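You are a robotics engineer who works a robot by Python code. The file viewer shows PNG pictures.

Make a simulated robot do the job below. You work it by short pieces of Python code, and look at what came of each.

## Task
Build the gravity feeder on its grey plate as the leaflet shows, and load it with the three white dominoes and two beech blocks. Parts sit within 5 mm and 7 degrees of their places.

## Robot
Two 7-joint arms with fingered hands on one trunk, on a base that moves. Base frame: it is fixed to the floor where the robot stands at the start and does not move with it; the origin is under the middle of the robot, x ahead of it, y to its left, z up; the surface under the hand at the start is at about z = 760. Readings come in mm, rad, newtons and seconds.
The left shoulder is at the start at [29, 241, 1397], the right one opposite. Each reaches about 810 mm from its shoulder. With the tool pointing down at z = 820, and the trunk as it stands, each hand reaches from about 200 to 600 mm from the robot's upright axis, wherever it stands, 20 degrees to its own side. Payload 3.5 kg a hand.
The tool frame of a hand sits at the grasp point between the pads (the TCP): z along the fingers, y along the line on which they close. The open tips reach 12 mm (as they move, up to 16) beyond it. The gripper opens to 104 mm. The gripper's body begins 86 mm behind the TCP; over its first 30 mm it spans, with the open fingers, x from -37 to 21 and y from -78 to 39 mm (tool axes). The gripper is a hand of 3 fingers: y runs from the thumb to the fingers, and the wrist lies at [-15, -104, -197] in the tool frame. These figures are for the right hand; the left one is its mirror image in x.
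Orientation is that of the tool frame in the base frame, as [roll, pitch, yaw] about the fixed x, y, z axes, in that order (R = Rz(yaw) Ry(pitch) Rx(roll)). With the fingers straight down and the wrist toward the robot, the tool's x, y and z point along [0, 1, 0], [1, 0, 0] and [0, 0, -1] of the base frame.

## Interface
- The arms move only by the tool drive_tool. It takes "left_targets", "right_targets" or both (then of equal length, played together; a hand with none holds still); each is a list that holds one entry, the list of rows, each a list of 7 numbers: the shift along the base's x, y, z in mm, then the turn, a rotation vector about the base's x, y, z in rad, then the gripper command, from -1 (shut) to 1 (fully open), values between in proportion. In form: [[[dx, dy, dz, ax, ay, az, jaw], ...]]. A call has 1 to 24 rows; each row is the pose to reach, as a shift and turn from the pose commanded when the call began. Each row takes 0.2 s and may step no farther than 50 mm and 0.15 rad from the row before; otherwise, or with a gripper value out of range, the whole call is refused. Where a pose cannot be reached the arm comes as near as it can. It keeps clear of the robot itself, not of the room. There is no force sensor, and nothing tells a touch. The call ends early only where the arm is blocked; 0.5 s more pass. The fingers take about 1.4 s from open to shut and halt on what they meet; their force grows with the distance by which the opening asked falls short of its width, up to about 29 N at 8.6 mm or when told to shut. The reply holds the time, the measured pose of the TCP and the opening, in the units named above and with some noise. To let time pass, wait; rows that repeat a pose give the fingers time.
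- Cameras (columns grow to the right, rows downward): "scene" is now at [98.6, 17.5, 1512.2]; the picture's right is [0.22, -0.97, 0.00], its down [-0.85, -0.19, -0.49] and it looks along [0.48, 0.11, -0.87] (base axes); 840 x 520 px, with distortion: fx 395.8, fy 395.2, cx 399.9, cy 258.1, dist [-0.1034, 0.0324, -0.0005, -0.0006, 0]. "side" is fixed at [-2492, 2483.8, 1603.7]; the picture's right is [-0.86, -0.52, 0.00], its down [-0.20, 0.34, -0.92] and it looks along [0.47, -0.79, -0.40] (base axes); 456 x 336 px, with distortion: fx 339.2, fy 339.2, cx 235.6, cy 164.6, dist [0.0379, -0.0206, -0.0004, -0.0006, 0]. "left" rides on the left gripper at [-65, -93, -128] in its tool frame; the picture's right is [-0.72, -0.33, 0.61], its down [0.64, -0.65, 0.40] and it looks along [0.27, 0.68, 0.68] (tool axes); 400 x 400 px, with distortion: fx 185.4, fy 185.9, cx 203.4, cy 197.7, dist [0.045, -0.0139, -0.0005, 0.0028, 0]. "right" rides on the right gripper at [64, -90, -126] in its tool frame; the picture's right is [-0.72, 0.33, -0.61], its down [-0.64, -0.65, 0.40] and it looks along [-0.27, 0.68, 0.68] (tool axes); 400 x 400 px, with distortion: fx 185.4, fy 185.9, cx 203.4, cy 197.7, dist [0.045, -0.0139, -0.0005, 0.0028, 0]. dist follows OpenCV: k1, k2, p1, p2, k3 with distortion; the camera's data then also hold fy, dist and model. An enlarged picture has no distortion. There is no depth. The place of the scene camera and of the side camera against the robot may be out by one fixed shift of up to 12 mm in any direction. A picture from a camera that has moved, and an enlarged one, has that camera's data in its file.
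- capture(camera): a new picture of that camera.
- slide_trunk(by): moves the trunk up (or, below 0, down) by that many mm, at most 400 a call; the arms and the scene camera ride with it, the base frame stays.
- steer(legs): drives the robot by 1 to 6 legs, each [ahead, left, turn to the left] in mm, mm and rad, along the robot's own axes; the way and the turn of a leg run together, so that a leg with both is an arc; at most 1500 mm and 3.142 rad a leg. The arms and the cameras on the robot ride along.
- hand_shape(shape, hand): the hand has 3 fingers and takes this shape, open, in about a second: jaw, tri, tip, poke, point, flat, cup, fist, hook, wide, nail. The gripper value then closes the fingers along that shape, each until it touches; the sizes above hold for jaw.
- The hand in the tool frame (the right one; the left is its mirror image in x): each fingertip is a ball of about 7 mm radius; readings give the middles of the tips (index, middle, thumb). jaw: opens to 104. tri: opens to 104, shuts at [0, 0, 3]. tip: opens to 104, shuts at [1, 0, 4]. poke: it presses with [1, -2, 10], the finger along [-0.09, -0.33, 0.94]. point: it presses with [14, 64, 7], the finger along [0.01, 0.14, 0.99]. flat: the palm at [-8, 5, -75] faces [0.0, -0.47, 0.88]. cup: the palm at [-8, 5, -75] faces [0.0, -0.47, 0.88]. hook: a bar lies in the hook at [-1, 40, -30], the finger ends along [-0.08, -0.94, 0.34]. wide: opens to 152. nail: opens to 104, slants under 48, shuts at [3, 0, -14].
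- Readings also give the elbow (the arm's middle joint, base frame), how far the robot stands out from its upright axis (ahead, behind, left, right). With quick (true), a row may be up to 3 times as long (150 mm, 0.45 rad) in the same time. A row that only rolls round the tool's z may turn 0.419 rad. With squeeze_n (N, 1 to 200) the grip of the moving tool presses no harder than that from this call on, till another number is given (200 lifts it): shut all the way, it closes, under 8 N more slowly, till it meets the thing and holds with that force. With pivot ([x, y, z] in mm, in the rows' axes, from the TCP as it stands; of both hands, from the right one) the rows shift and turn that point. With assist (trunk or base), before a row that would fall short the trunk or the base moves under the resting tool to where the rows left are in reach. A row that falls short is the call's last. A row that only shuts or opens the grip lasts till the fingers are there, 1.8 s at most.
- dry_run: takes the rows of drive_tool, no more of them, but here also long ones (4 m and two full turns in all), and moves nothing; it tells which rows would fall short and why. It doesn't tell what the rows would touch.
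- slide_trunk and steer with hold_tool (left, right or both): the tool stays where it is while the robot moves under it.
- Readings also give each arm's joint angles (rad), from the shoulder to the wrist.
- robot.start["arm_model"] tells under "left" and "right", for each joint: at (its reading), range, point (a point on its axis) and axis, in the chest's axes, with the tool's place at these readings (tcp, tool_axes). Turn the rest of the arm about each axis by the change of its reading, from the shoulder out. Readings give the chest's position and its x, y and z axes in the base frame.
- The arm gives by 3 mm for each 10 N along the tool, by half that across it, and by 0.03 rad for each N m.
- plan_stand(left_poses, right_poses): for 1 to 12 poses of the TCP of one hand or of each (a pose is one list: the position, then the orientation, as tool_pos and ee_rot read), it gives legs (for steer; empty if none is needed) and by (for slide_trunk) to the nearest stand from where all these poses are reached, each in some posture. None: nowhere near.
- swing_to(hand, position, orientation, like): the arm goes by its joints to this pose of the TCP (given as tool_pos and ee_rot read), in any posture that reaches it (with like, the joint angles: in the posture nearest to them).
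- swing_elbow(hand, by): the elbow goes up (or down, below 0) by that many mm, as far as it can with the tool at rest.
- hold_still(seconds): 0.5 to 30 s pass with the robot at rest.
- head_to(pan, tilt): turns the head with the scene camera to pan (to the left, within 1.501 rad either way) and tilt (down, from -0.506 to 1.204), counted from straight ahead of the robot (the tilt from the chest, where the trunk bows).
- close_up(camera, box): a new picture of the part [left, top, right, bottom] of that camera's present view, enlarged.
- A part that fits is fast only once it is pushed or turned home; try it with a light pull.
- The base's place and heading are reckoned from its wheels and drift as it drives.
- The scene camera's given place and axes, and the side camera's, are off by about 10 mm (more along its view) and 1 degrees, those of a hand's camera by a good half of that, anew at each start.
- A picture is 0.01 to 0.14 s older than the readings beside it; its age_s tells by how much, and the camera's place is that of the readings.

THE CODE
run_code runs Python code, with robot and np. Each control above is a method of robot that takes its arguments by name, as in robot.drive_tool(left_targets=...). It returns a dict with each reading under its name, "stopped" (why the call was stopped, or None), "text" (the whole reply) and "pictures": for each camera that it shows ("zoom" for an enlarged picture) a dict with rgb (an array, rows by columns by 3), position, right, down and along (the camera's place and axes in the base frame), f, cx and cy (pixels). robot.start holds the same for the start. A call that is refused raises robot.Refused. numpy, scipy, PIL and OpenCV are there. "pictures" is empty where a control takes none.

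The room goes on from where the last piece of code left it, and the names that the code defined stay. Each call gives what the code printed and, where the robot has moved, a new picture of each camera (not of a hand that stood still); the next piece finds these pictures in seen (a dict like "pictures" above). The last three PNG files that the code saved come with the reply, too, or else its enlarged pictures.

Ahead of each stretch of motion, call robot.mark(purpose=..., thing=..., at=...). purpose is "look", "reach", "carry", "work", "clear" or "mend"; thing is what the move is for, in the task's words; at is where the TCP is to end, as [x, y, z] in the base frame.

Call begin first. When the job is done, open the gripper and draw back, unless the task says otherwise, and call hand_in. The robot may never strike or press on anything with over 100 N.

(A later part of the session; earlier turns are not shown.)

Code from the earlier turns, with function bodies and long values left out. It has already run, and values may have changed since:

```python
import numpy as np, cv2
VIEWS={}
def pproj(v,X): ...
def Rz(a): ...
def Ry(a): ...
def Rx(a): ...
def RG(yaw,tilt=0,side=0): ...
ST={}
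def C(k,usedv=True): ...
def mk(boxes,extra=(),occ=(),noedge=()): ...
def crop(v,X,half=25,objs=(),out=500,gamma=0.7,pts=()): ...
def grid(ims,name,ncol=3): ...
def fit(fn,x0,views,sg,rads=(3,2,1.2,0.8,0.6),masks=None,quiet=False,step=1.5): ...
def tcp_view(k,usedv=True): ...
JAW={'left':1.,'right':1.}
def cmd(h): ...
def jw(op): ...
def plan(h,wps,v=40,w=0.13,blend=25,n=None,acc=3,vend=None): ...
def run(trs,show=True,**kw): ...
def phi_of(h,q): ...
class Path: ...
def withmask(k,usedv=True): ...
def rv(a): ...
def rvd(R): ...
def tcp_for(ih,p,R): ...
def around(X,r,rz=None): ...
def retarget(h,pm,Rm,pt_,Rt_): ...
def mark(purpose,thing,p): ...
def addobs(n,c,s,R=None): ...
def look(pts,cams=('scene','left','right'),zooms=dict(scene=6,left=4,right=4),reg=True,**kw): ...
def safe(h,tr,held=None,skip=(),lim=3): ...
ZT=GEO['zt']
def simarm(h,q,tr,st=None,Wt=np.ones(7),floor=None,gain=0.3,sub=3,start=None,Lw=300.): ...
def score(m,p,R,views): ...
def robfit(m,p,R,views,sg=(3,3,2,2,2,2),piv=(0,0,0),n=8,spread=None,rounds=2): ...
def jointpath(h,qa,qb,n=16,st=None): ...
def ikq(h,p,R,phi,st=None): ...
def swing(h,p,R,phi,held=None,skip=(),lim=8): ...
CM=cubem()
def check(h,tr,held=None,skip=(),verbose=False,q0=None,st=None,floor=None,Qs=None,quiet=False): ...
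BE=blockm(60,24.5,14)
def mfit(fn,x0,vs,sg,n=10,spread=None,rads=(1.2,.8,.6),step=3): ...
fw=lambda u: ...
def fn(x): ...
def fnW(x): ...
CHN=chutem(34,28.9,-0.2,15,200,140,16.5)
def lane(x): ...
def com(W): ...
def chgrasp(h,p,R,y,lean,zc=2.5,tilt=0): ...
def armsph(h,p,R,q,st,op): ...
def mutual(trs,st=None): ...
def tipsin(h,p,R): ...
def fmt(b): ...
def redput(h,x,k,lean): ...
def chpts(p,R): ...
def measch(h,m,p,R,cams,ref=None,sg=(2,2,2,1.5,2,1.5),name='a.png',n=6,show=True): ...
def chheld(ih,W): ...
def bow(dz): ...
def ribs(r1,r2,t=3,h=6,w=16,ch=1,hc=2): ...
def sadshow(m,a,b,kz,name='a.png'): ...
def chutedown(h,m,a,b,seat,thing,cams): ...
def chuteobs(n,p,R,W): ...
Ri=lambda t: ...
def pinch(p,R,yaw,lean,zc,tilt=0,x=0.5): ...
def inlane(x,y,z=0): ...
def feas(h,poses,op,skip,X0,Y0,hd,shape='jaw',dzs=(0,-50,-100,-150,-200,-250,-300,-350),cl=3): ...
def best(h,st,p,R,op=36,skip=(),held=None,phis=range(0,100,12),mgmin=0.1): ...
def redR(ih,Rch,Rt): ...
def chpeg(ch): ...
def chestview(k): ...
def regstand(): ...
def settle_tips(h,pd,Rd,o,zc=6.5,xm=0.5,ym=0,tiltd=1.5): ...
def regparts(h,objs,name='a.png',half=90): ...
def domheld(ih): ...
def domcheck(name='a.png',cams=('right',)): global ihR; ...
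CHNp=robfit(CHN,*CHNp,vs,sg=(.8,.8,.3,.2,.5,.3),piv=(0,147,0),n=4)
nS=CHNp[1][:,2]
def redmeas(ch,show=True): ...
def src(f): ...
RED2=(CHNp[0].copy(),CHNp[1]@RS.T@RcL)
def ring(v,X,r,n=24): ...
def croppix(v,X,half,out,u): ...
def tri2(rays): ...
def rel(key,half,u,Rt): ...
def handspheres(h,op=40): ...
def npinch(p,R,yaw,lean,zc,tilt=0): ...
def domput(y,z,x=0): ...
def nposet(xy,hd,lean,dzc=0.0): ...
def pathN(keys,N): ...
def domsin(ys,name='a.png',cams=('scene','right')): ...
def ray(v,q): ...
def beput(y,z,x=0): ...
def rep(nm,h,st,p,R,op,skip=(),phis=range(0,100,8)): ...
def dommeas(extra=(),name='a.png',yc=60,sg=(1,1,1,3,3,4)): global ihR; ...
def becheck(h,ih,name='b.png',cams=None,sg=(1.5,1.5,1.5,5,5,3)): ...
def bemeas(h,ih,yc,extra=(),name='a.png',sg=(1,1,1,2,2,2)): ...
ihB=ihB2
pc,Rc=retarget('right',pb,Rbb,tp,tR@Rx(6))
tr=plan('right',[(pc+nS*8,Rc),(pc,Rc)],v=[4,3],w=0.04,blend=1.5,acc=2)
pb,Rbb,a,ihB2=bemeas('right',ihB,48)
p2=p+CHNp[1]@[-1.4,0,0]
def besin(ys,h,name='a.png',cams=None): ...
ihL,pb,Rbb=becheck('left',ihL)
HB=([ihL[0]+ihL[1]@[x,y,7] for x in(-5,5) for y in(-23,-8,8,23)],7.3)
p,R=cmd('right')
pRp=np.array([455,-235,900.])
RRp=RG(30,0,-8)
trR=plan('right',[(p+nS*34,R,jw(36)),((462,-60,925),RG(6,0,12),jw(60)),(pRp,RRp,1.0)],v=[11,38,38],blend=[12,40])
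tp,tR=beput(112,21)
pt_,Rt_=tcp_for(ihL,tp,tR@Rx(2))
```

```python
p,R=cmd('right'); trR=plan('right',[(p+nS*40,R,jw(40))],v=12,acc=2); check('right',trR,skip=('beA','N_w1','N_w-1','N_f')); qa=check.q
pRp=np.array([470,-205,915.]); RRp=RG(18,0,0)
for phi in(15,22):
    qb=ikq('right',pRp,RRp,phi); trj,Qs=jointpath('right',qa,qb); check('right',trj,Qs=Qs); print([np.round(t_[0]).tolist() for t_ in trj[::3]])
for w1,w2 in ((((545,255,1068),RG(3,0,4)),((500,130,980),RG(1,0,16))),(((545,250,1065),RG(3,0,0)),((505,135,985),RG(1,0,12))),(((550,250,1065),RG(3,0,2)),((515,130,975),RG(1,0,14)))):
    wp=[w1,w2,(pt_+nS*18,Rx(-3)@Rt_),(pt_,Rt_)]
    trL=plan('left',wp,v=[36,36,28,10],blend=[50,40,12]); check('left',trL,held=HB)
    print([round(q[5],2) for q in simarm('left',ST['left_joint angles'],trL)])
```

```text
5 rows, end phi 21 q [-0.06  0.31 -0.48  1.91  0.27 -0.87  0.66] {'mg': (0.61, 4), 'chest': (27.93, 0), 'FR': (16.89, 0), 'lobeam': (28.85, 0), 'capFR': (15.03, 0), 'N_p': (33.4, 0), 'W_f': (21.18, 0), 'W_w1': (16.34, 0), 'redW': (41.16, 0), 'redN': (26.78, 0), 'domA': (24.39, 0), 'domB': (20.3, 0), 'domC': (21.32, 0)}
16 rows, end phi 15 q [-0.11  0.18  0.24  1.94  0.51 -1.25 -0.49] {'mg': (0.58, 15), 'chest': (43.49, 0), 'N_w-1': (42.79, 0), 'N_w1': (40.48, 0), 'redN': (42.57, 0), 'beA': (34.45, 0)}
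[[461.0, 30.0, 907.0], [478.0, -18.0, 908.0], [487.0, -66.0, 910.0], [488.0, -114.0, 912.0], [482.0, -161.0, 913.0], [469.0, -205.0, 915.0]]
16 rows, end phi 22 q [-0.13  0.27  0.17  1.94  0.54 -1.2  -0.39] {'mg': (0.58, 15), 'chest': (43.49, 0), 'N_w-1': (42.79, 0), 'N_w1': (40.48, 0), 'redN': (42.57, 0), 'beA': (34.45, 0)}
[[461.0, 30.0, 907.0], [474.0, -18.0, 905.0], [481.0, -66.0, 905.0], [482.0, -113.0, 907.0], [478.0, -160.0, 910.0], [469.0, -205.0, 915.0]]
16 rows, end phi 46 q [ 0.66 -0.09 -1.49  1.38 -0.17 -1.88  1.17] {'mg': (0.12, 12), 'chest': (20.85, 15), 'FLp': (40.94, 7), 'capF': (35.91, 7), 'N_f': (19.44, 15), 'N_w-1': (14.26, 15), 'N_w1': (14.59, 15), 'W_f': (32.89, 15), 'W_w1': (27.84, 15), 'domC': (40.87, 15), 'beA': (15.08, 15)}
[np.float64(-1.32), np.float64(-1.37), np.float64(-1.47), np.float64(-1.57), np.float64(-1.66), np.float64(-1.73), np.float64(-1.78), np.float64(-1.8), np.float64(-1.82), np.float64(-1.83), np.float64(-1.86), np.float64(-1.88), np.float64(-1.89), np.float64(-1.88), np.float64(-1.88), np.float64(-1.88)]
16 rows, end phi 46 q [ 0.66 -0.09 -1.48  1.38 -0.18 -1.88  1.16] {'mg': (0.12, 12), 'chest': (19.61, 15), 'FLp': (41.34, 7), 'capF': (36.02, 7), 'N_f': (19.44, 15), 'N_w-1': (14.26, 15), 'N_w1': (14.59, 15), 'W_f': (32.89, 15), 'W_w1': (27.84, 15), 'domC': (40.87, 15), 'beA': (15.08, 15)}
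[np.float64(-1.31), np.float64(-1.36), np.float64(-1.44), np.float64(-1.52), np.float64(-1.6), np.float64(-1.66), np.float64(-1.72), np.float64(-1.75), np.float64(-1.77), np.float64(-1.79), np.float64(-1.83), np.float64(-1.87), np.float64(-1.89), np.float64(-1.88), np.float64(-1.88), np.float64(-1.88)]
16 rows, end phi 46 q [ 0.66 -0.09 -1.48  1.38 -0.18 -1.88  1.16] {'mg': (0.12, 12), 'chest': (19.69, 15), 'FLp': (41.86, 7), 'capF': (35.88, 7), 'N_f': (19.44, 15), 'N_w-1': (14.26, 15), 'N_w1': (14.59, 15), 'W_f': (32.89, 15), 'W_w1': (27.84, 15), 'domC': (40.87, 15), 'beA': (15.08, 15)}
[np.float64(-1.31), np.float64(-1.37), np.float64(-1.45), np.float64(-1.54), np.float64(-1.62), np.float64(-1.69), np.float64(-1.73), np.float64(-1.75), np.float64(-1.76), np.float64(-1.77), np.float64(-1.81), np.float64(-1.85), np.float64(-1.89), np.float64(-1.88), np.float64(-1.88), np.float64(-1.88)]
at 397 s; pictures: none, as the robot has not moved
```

```python
mark('clear','beech block',pRp)
run({'right':trR},show=False)
swing('right',pRp,RRp,15)
BIN=besin([40],'right',name='b.png',cams=('scene',))
wp=[((548,252,1068),RG(3,0,2)),((508,132,980),RG(1,0,14)),(pt_+nS*18,Rx(-3)@Rt_),(pt_,Rt_)]
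trL=plan('left',wp,v=[36,36,28,10],blend=[50,40,12]); safe('left',trL,held=HB,lim=10)
assert mutual({'left':trL})>40
mark('carry','beech block',pt_)
run({'left':trL,'right':[(*cmd('right'),float(j)) for j in np.linspace(JAW['right'],1,9)[1:]]}); print([round(phi_of(h,ST[h+'_joint angles'])) for h in('left','right')])
pb,Rbb,a,ihL2=bemeas('left',ihL,100,extra=BIN)
```

```text
16 rows, end phi 15 q [-0.11  0.18  0.24  1.93  0.51 -1.25 -0.49] {'mg': (0.58, 15), 'chest': (43.01, 0), 'capFR': (44.74, 0), 'N_w-1': (42.94, 0), 'N_w1': (40.04, 0), 'W_w1': (43.54, 0), 'redN': (41.73, 0), 'beA': (34.2, 0)}
left cmd [ 619.62  385.98 1080.49] err [ 0.1  -0.77  1.01] [-0.08  0.07  0.1 ] w 19.1 tips [[-6.0, 16.7, 3.3], [10.3, 17.1, 2.7], [0.5, -21.2, 2.6]] q [ 0.7   0.83 -0.62  1.79  0.71 -1.29  0.75] elb [ 275.  553. 1210.]
right cmd [ 470. -205.  915.] err [-0.13 -0.45  0.2 ] [ 0.03 -0.09 -0.01] w 38.5 tips [[5.9, 26.9, 4.0], [-11.4, 26.5, 3.4], [-0.2, -28.2, 3.4]] q [-0.13  0.22  0.21  1.93  0.53 -1.22 -0.45] elb [  99. -213. 1075.]
t 400.1 chest [ 101.35   99.27 1367.9 ] stopped None
phi 18.052289845170414 [584.0, 240.0, 529.0, 398.0]
pnp sw524 1800 [ 0.06  0.05 -0.03 -0.01  0.    0.  ] sd [0.23 0.18 0.13] med 0.15
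scores [139, 139, 135, 135, 134, 132, 128, 126, 124, 80]
[-0.   39.68  0.45] [ 1.79 -1.46  2.46]
16 rows, end phi 46 q [ 0.66 -0.09 -1.48  1.38 -0.17 -1.87  1.16] {'mg': (0.12, 12), 'chest': (19.98, 15), 'FLp': (41.82, 7), 'capF': (36.28, 7), 'N_f': (19.44, 15), 'N_w-1': (14.26, 15), 'N_w1': (14.59, 15), 'W_f': (32.89, 15), 'W_w1': (27.84, 15), 'domC': (40.87, 15), 'beA': (15.08, 15)}
mutual 89 12
left cmd [460.61  94.35 921.87] err [-0.33 -0.36  1.93] [-0.18 -0.2   0.14] w 19.9 tips [[-6.0, 16.7, 3.3], [10.3, 16.8, 3.0], [-1.6, -20.3, 2.8]] q [ 0.68 -0.09 -1.51  1.38 -0.14 -1.88  1.19] elb [ 304.  280. 1131.]
right cmd [ 470. -205.  915.] err [ 0.19 -0.29  0.2 ] [ 0.03 -0.09 -0.07] w 98.5 tips [[5.9, 59.2, 2.8], [-11.2, 59.2, 3.8], [-0.3, -58.9, 2.0]] q [-0.13  0.22  0.21  1.93  0.52 -1.22 -0.45] elb [ 101. -211. 1074.]
t 403.7 chest [ 101.45   99.25 1367.8 ] stopped None
[48, 18]
pnp sw526 1800 [ 0.11  0.18 -0.01 -0.01  0.01 -0.  ] sd [0.28 0.19 0.18] med 0.15
pnp lw528 1556 [ 1.55 -0.64  0.08  0.16  0.1   0.04] sd [0.1  0.18 0.21] med 0.2
[True, True] tcp-cmd [ 0.21 -0.32  1.6 ]
scores [165, 165, 165, 165, 164, 163, 160, 156, 155, 146]
ih pred [  0.23 112.64  22.49] fit [  0.32 111.83  22.31] [ 3.95 -2.54  2.8 ] chute [ 0.21 -0.07  0.02] [ 0.    0.07 -0.13]
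tips in part [[18.4, 107.0, 33.8], [18.1, 123.3, 32.7], [-18.7, 110.5, 32.4]]
at 404 s; pictures: scene, right, left, side, b.png, a.png
```

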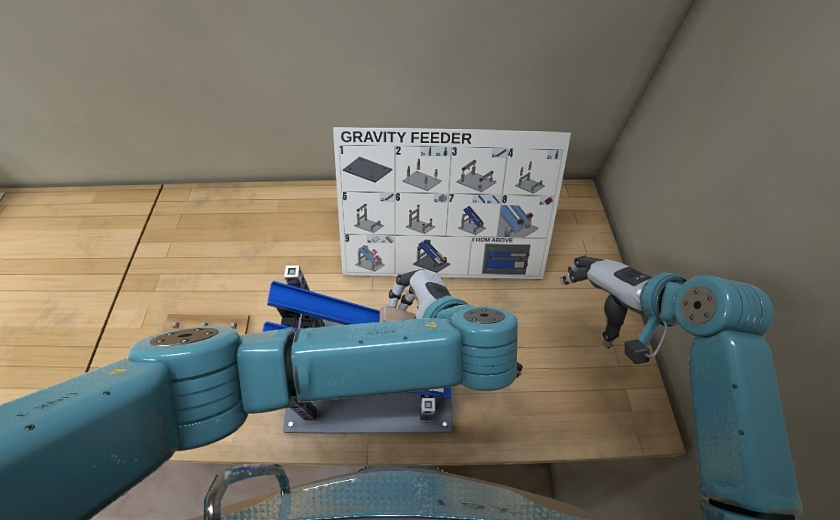

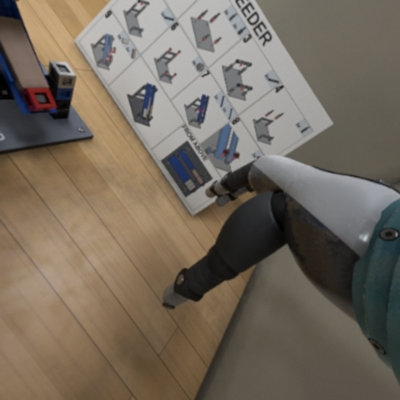

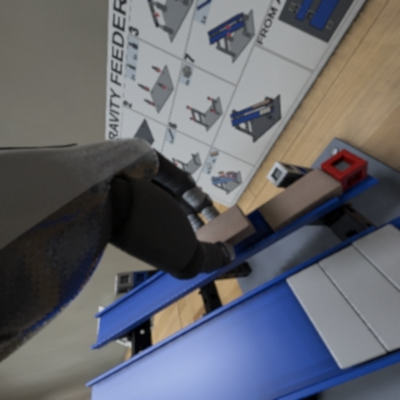

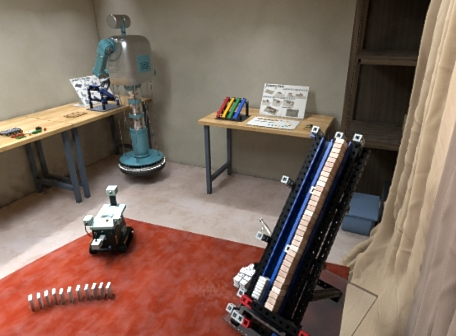

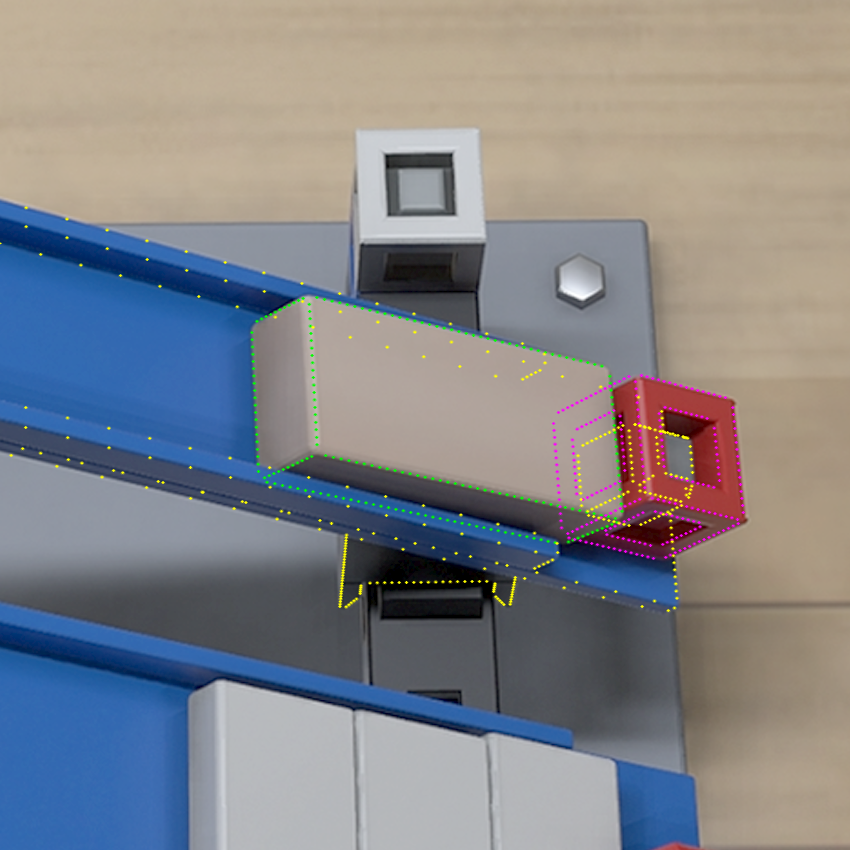

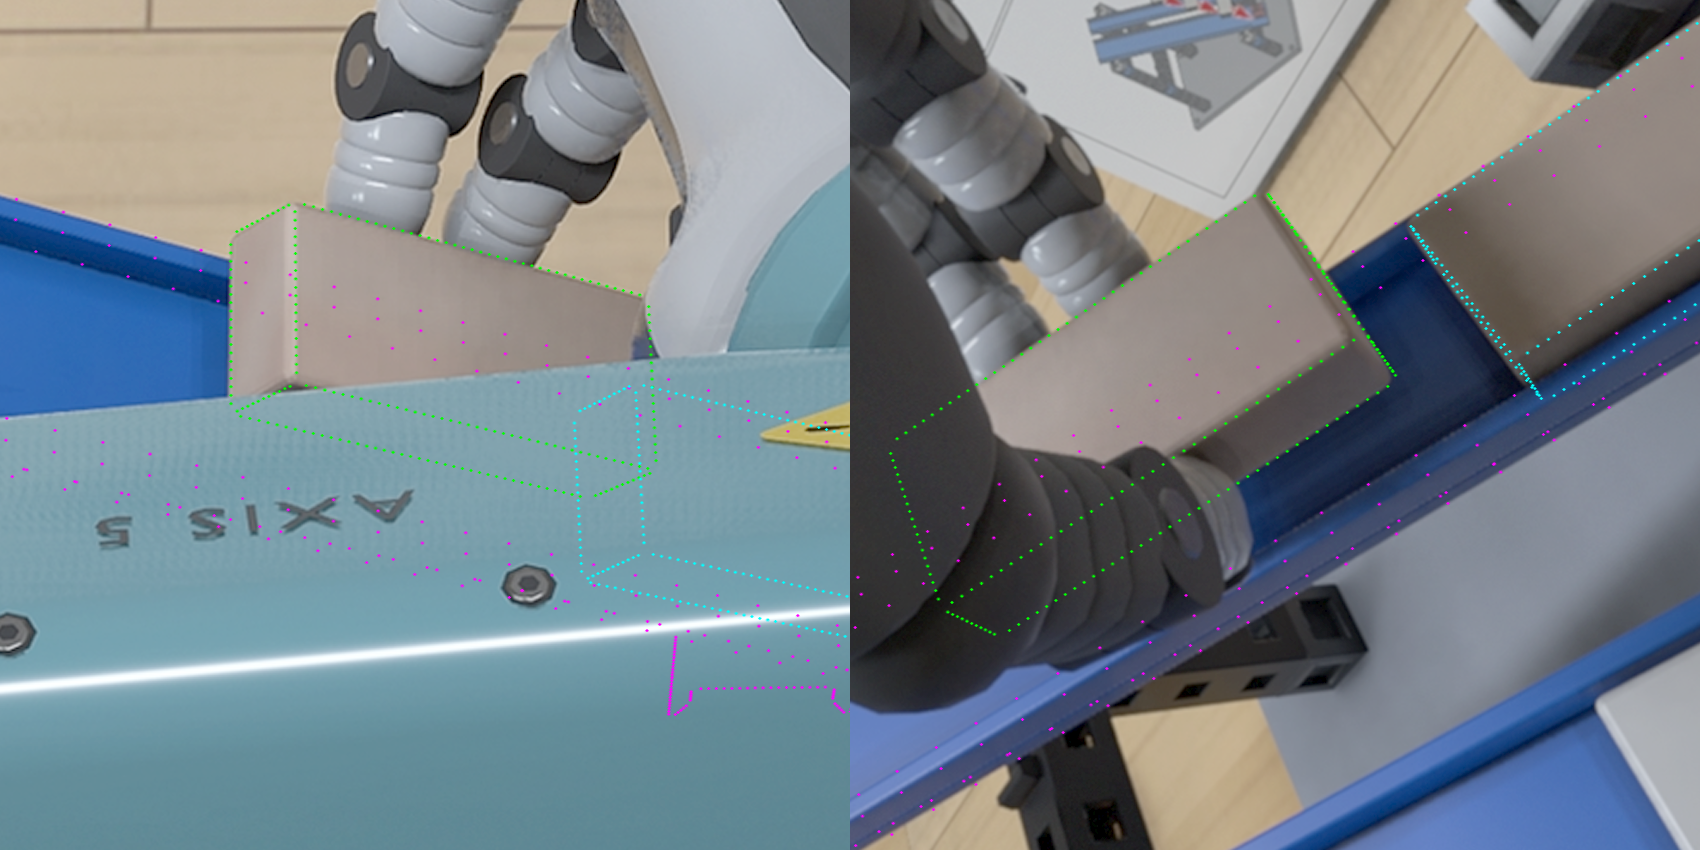

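```python
print([k for k in VIEWS][-14:]); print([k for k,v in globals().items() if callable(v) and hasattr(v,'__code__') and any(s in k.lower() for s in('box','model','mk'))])
print(np.array(BE['seg']).shape if not isinstance(BE['seg'],list) else len(BE['seg']), BE['occ'])
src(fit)
```

```text
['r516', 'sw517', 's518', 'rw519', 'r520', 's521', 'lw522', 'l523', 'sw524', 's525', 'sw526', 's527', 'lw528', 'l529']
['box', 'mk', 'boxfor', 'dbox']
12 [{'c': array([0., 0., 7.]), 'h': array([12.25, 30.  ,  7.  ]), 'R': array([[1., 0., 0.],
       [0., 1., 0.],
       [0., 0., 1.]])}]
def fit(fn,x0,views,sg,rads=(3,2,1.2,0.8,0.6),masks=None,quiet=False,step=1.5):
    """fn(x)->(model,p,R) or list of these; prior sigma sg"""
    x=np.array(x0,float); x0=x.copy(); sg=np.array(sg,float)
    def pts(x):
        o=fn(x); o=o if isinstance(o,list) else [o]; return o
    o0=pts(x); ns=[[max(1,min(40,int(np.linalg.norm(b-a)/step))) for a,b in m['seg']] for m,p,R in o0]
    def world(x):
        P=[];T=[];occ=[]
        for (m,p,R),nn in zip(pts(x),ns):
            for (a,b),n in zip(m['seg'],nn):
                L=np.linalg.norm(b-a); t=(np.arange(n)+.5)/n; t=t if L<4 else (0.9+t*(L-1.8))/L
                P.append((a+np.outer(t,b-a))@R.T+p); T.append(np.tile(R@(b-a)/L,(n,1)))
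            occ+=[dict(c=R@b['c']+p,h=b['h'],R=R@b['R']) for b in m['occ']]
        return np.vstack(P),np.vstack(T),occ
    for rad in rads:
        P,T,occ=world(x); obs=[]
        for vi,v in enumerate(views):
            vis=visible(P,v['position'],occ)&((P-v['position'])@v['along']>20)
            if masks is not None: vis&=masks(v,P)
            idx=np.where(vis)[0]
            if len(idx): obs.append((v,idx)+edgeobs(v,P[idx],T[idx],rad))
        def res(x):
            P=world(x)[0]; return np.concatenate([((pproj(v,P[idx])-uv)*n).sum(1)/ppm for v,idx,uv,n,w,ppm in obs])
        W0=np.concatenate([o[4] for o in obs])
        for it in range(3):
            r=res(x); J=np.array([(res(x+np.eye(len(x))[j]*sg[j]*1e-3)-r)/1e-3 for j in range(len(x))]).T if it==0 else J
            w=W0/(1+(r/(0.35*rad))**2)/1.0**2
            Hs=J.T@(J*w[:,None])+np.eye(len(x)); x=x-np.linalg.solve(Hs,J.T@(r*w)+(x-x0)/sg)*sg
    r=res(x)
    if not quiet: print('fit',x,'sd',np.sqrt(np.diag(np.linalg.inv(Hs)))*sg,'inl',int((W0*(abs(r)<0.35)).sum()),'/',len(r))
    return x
at 404 s; pictures: none, as the robot has not moved
```

```python
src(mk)
def bem(W,L,H):
    s=np.array([W/24.5,L/60,H/14]); return dict(seg=[(a_*s,b_*s) for a_,b_ in BE0['seg']],occ=[dict(c=o['c']*s,h=o['h']*s,R=o['R']) for o in BE0['occ']])
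BE0=globals().get('BE0',BE)
kl=look(around(beput(40,7)[0],45),('left','right')); 
vv=[C('s525'),withmask(kl[0]),C(kl[1])]
x=mfit(lambda x:(bem(*x[:3]),CHNp[0]+CHNp[1]@x[3:6],CHNp[1]@Rz(x[6])),[24,60,14.5,0,40,0.5,1],vv,[1,1,1,1,1,.7,2],n=8,step=1.5)
m=bem(*x[:3]); P_=(m,CHNp[0]+CHNp[1]@x[3:6],CHNp[1]@Rz(x[6]))
grid([crop(v,P_[1]+nS*7,42,[P_],600,gamma=0.6) for v in vv],'a.png',3)
vt=[C('s498'),C('r500')]
x2=mfit(lambda x:(bem(*x[:3]),np.array([x[3],x[4],ZT]),Rz(x[5])),[24,60,14.5,518,-331.6,21.5],vt,[1,1,1,1,1,2],n=8,step=1.5)
```

```text
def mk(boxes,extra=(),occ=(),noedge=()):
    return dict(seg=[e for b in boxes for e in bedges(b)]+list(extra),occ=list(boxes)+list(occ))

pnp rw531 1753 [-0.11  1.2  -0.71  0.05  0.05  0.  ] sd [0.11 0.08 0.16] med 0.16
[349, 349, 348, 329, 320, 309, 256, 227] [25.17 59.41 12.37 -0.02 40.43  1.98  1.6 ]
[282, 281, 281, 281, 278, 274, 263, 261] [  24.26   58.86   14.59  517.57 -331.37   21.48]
at 404 s; pictures: a.png
```

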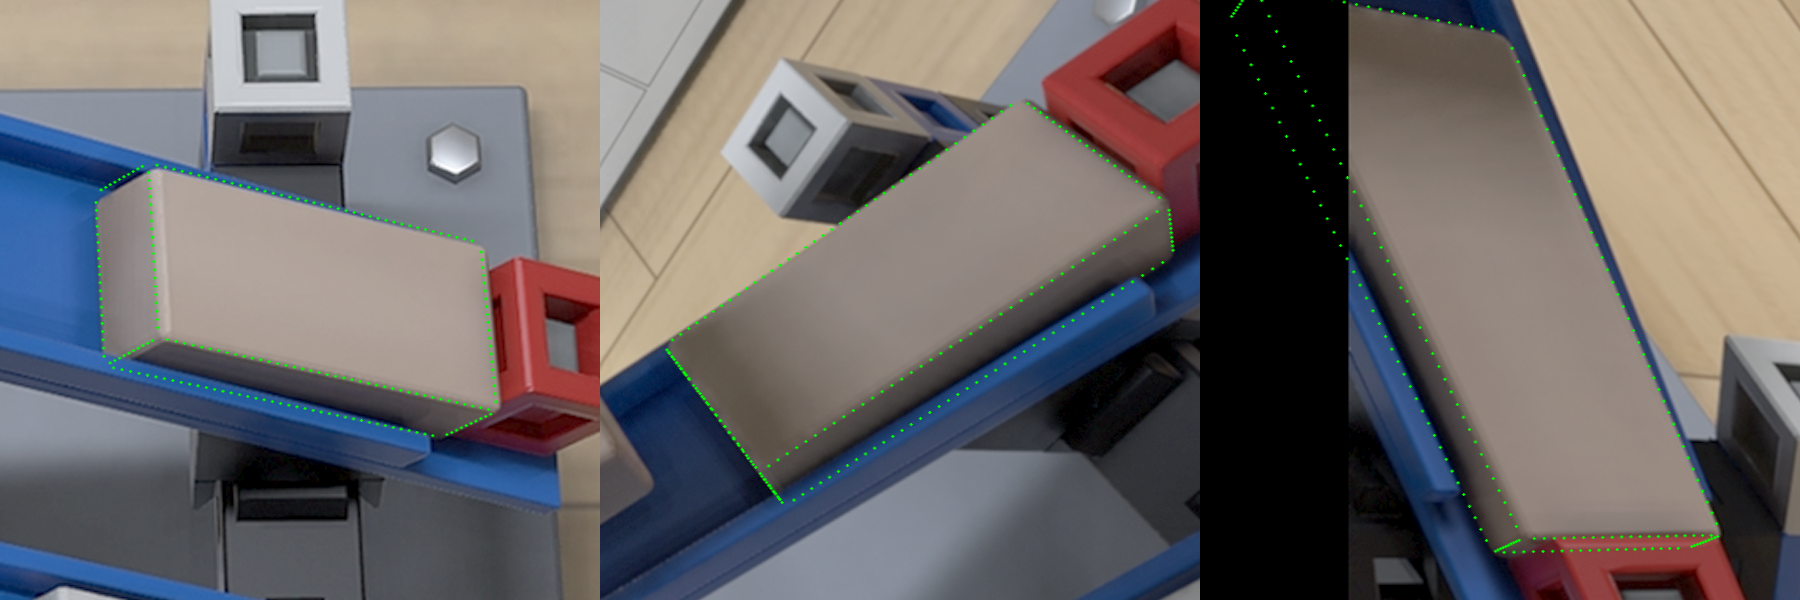

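```python
BE=bem(24.2,59.4,14.6)
def cropmask(v,X,half,out,poly):
    uv=pproj(v,X)[0]; dep=(X-v['position'])@v['along']; r=half*v['f']/dep; s=out/(2*r); v=dict(v); v['mask']=Path(np.array([uv-r+np.array(u,float)/s for u in poly])); return v
c0=CHNp[0]+CHNp[1]@[0,100,8]
vS=cropmask(C('s527'),c0,58,850,[(-200,420),(640,345),(640,100),(1200,100),(1200,1200),(-200,1200)]); vL=withmask('l529')
for sg in ((1,1,1,2,2,2),(2,2,2,4,4,4)):
    pb,Rbb=robfit(BE,pb,Rbb,[vS,vL],sg=sg,piv=(0,0,7),n=8); print(CHNp[1].T@(pb-CHNp[0]),rvd(CHNp[1].T@Rbb))
grid([crop(v,pb+nS*7,40,[(BE,pb,Rbb)],850,gamma=0.6) for v in (vS,vL)],'a.png',2)
```

```text
scores [160, 159, 159, 159, 159, 158, 158, 158, 158, 158]
[  0.87 111.6   21.4 ] [ 3.66 -4.03  2.71]
scores [160, 160, 159, 159, 159, 159, 159, 159, 159, 159]
[  0.82 111.59  21.5 ] [ 3.5  -4.09  2.63]
at 404 s; pictures: a.png
```

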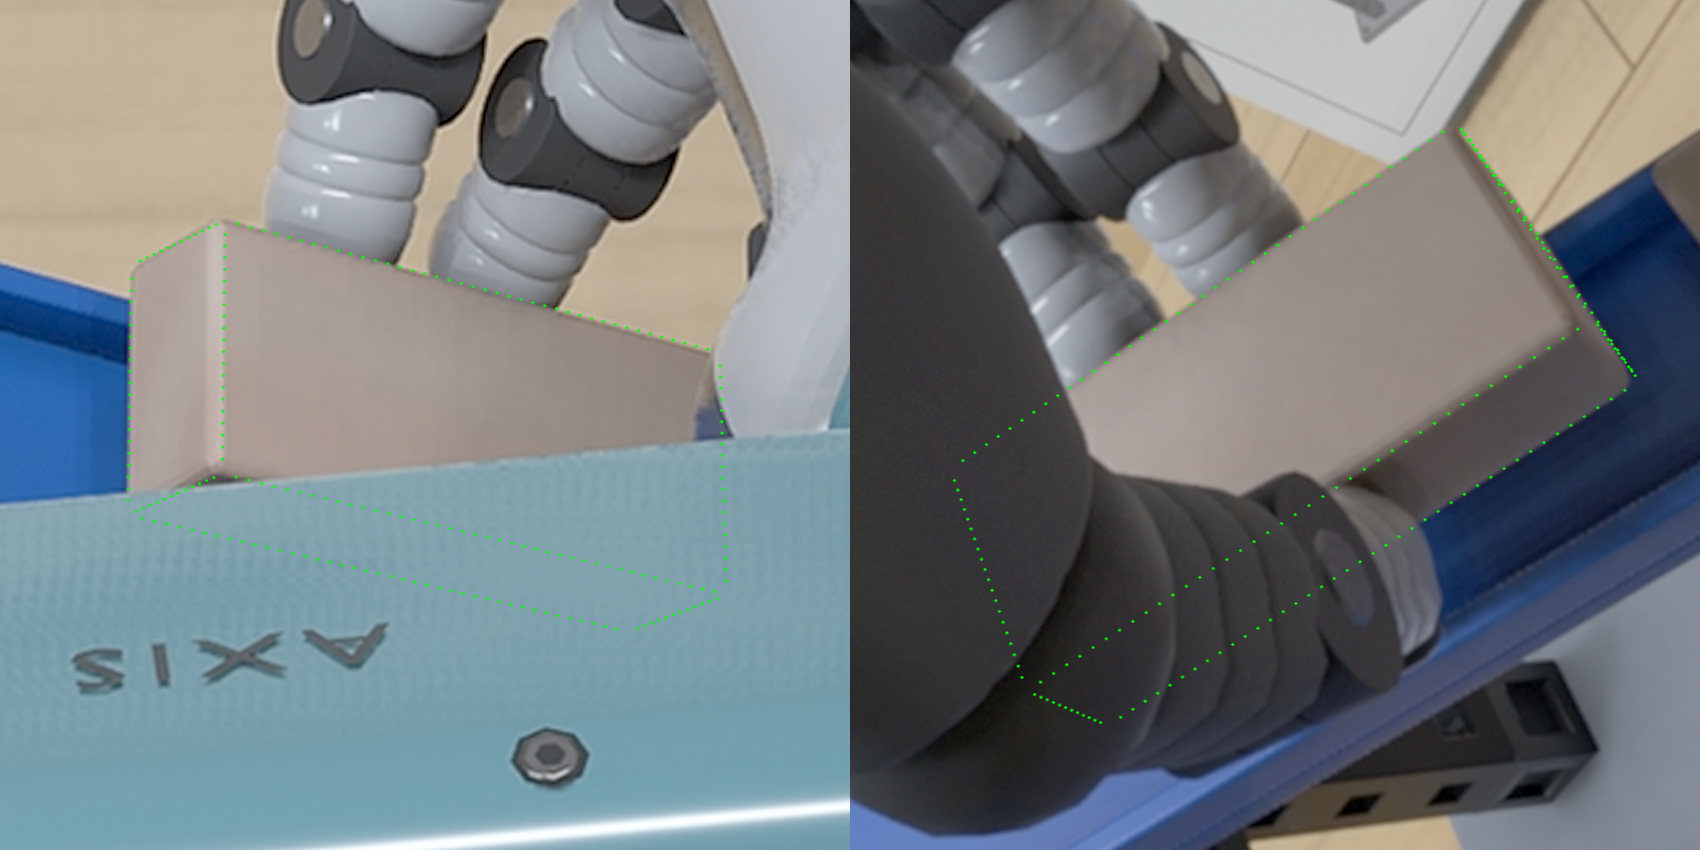

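```python
pm2=CHNp[0]+CHNp[1]@[0.55,111.7,21.8]; Rm2=CHNp[1]@rv(np.array([3.6,-1.8,2.4]))
tp,tR=beput(109,5.0,-0.2); pc,Rc=retarget('left',pm2,Rm2,tp,tR@Rx(3))
tr=plan('left',[(pc+nS*10,Rc),(pc,Rc)],v=[4,3],w=0.04,blend=1.5,acc=2)
check('left',tr+[(pc,Rc,jw(36))])
t=tcp_view('l529'); ihL=(t[1].T@(pm2-t[0]),t[1].T@Rm2)
mark('carry','beech block',pc)
run({'left':tr})
pb,Rbb,a,ihL2=bemeas('left',ihL,100,extra=BIN,sg=(.7,1,.7,1.2,1.2,1.5))
```

```text
8 rows, end phi 48 q [ 0.67 -0.06 -1.5   1.37 -0.1  -1.83  1.17] {'mg': (0.14, 0), 'chest': (25.32, 0), 'N_f': (5.15, 6), 'N_w-1': (2.53, 6), 'N_w1': (1.38, 6), 'W_f': (15.34, 7), 'W_w1': (10.6, 7), 'domC': (27.32, 7), 'beA': (26.11, 6)}
left cmd [460.25 101.9  906.6 ] err [ 0.31 -0.99  1.7 ] [-0.04 -0.28  0.01] w 18.4 tips [[-5.9, 15.1, 3.5], [10.3, 16.8, 3.0], [0.3, -20.3, 4.7]] q [ 0.67 -0.06 -1.5   1.38 -0.11 -1.83  1.17] elb [ 302.  291. 1127.]
right cmd [ 470. -205.  915.] err [ 0.08 -0.38  0.2 ] [ 0.03 -0.09 -0.07] w 98.5 tips [[5.9, 59.2, 2.8], [-11.2, 59.2, 3.8], [-0.3, -58.9, 2.0]] q [-0.13  0.22  0.21  1.93  0.52 -1.22 -0.45] elb [  99. -211. 1074.]
t 405.4 chest [ 101.33   99.07 1367.8 ] stopped None
pnp sw533 1800 [ 0.14  0.05 -0.07 -0.01  0.01 -0.  ] sd [0.28 0.19 0.18] med 0.15
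pnp lw535 1563 [ 0.05 -0.   -0.39  0.05  0.08  0.  ] sd [0.09 0.17 0.19] med 0.2
[True, True] tcp-cmd [ 0.04 -0.31  2.64]
scores [138, 137, 137, 136, 136, 136, 134, 133, 133, 131]
ih pred [ -0.43 109.62   5.86] fit [ -0.25 109.86   5.7 ] [ 2.45 -1.63 -1.09] chute [ 0.17  0.47 -0.28] [ 0.    0.05 -0.11]
tips in part [[16.0, 104.4, 17.2], [17.9, 120.5, 16.1], [-19.3, 111.1, 15.0]]
at 405 s; pictures: scene, left, side, a.png
```

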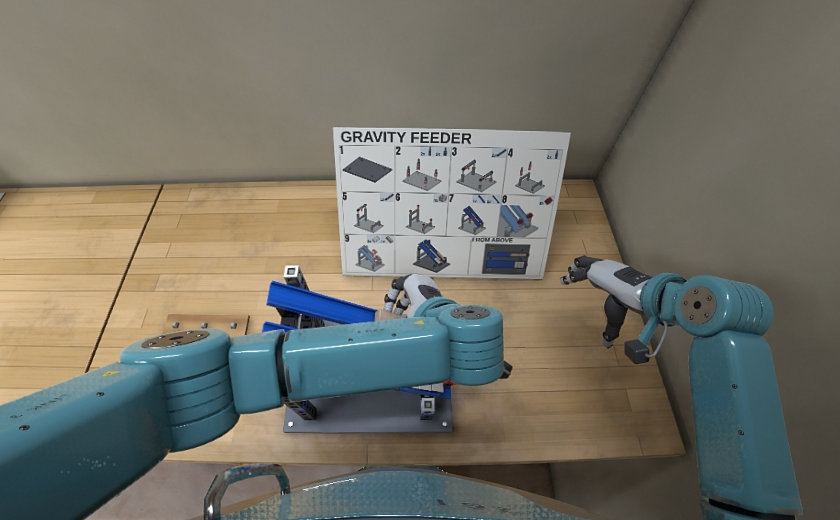

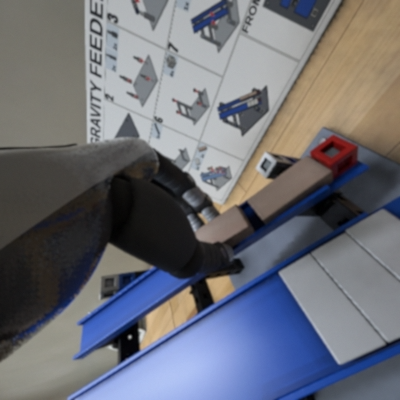

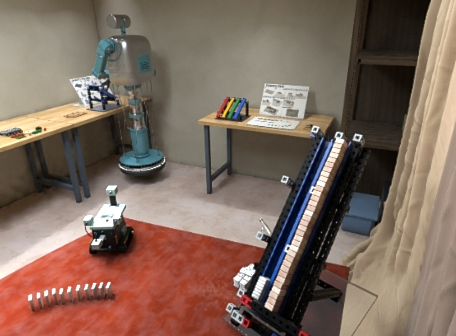

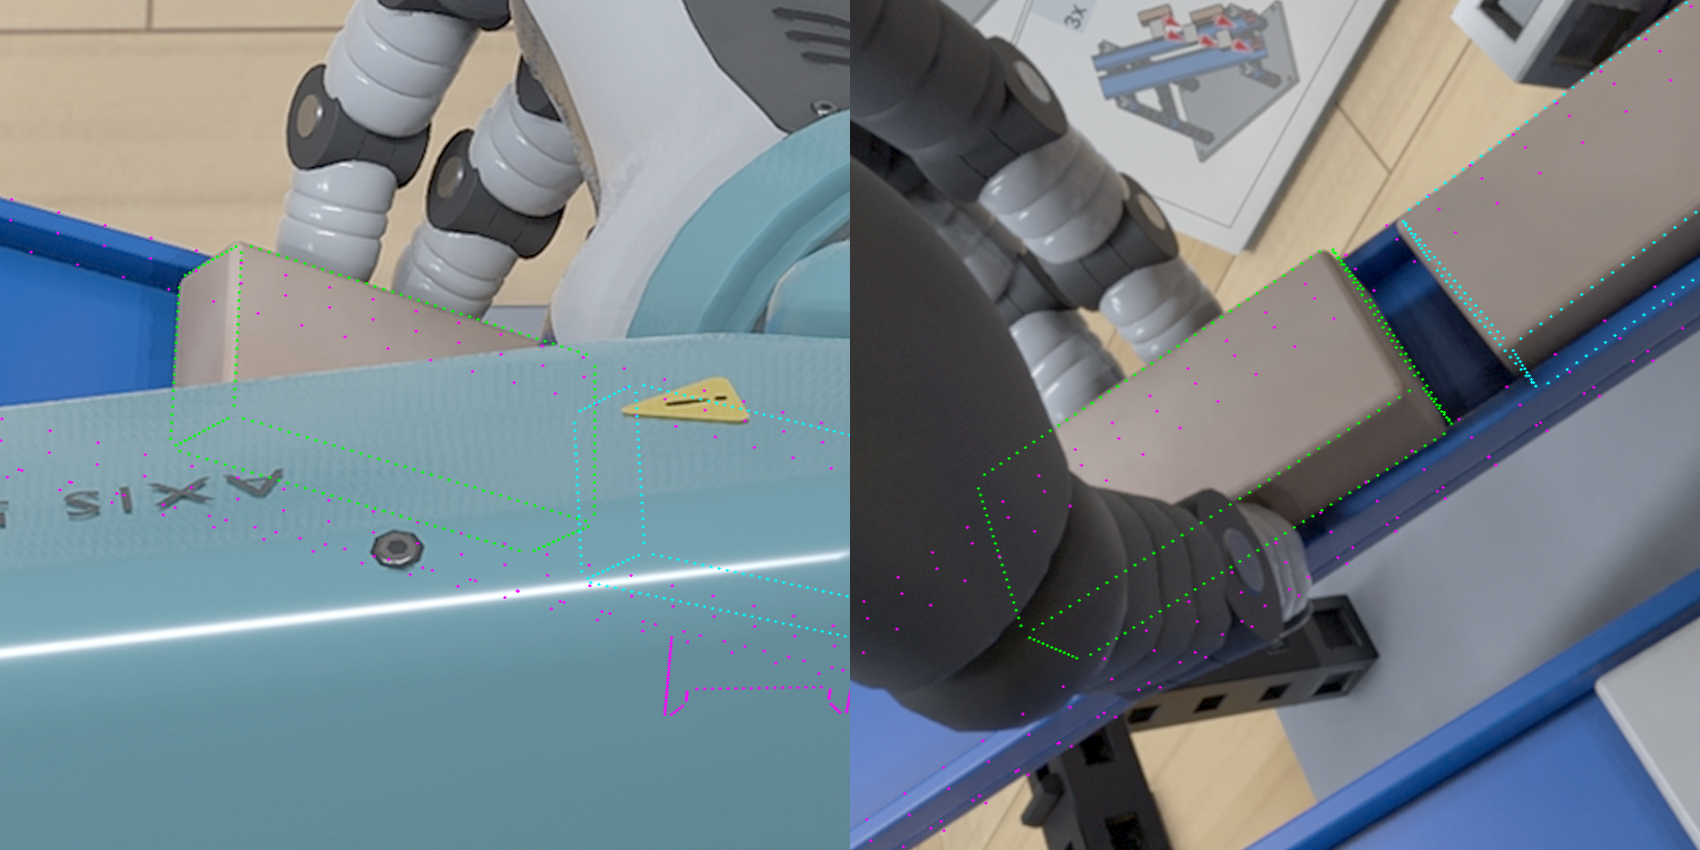

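```python
p,R=cmd('left'); p2=p-nS*0.8; mark('clear','beech block',p2+nS*30)
run({'left':[(p2,R,-1),(p2,R,jw(35))]})
BIN=besin([40,100],'left')
```

```text
left cmd [460.25 102.36 905.95] err [0.81 0.09 0.95] [-0.04 -0.28  0.01] w 35.1 tips [[-7.0, 25.5, 4.0], [11.1, 25.5, 5.0], [-0.4, -25.6, 2.6]] q [ 0.67 -0.06 -1.5   1.38 -0.11 -1.82  1.17] elb [ 301.  291. 1128.]
right cmd [ 470. -205.  915.] err [ 0.2  -0.19  0.3 ] [ 0.03 -0.09 -0.07] w 98.5 tips [[5.9, 59.2, 2.8], [-11.2, 59.2, 3.8], [-0.3, -58.9, 2.0]] q [-0.13  0.22  0.21  1.93  0.52 -1.22 -0.45] elb [  98. -209. 1077.]
t 407.1 chest [ 101.46   99.35 1367.8 ] stopped None
pnp sw537 1800 [ 0.16  0.07  0.04 -0.01  0.01 -0.  ] sd [0.27 0.19 0.17] med 0.15
pnp lw539 1544 [0.09 0.6  0.77 0.03 0.04 0.11] sd [0.09 0.17 0.19] med 0.2
scores [147, 146, 146, 146, 141, 136, 128, 126, 122, 117]
[ 1.46 40.2   0.42] [-0.45 -3.13  0.7 ]
scores [102, 102, 102, 102, 101, 101, 101, 100, 98, 94]
[-0.18 99.89  1.35] [ 0.86 -0.2   1.14]
at 407 s; pictures: scene, left, side, a.png
```

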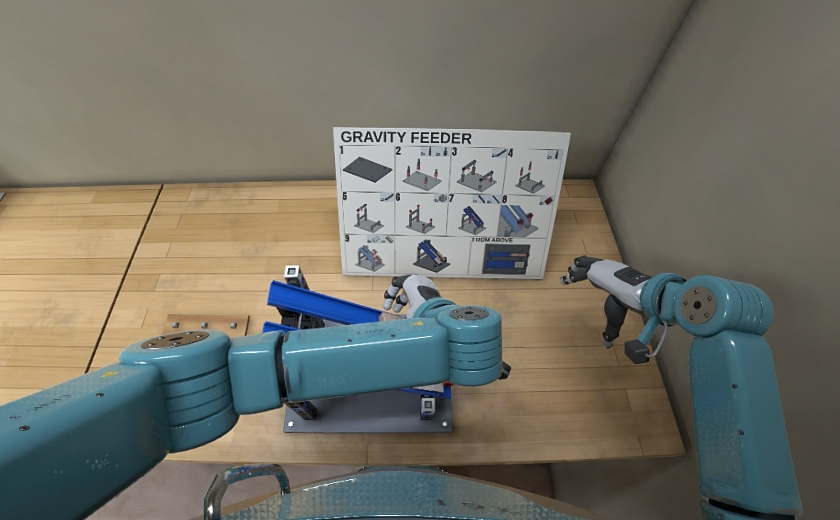

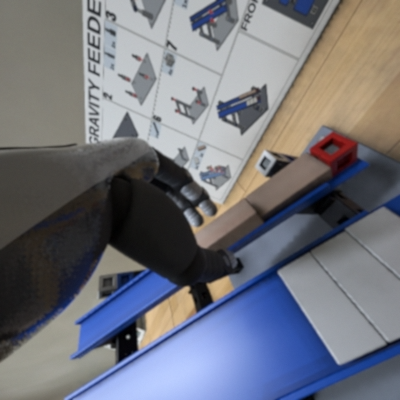

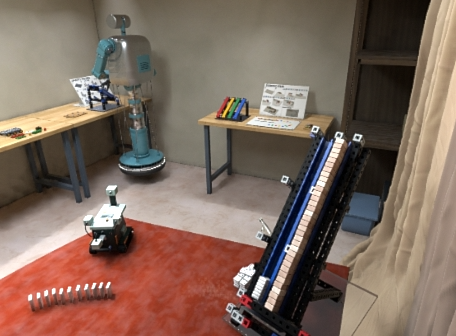

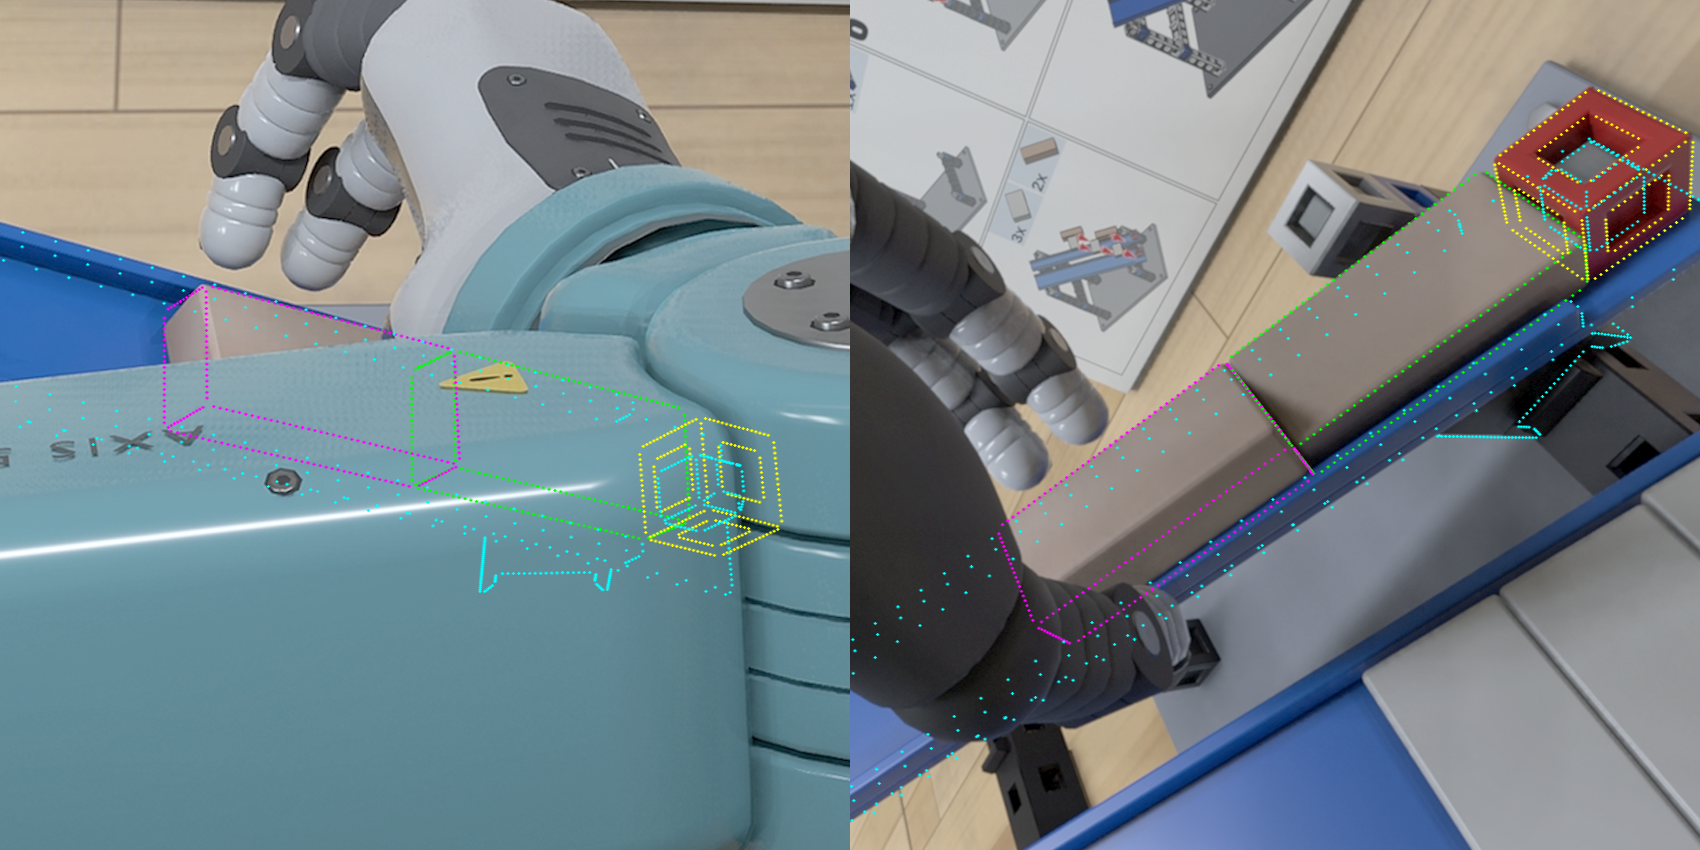

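```python
ks=look(around(beput(100,8)[0],55,40),('scene','left','right')); vs=[withmask(k) for k in ks]
best_=None
for roll in (0,10,17,-17):
    P0=CHNp[0]+CHNp[1]@[-2 if roll>0 else 0,100,abs(np.sin(np.radians(roll)))*12]; 
    pb,Rbb=robfit(BE,P0,CHNp[1]@Ry(roll),vs[:2],sg=(2,1,2,2,5,3),piv=(0,0,7),n=4); s=score(BE,pb,Rbb,vs[:2]); print(roll,round(s),CHNp[1].T@(pb-CHNp[0]),rvd(CHNp[1].T@Rbb))
    if best_ is None or s>best_[0]: best_=(s,pb,Rbb)
s,pb,Rbb=best_
c0=beput(100,8)[0]
grid([crop(v,c0,45,[],850,gamma=0.6) for v in vs[:2]]+[crop(v,c0,45,[(BE,pb,Rbb),(CHN,*CHNp)],850,gamma=0.6) for v in vs[:2]],'a.png',2)
tipsin('left',*CHNp)
```

```text
pnp rw543 1750 [-0.12  1.15 -0.76  0.05  0.05  0.  ] sd [0.11 0.08 0.15] med 0.16
scores [106, 100, 100, 99, 99, 96, 94, 60]
0 106 [  1.45 100.12  -0.05] [ 1.59 -3.99  2.15]
scores [168, 168, 168, 165, 162, 150, 149, 104]
10 168 [-2.64 99.52  3.69] [-0.39 14.47  0.5 ]
scores [166, 165, 164, 162, 154, 151, 150, 149]
17 166 [-2.52 99.52  3.69] [-0.27 14.22  0.37]
scores [128, 124, 123, 105, 100, 99, 85, 79]
-17 128 [ 1.79 99.55  1.33] [ -0.07 -12.79   0.24]
tips in part [[26.3, 102.8, 14.3], [26.6, 120.7, 11.5], [-24.7, 110.4, 14.6]]
at 407 s; pictures: a.png
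```

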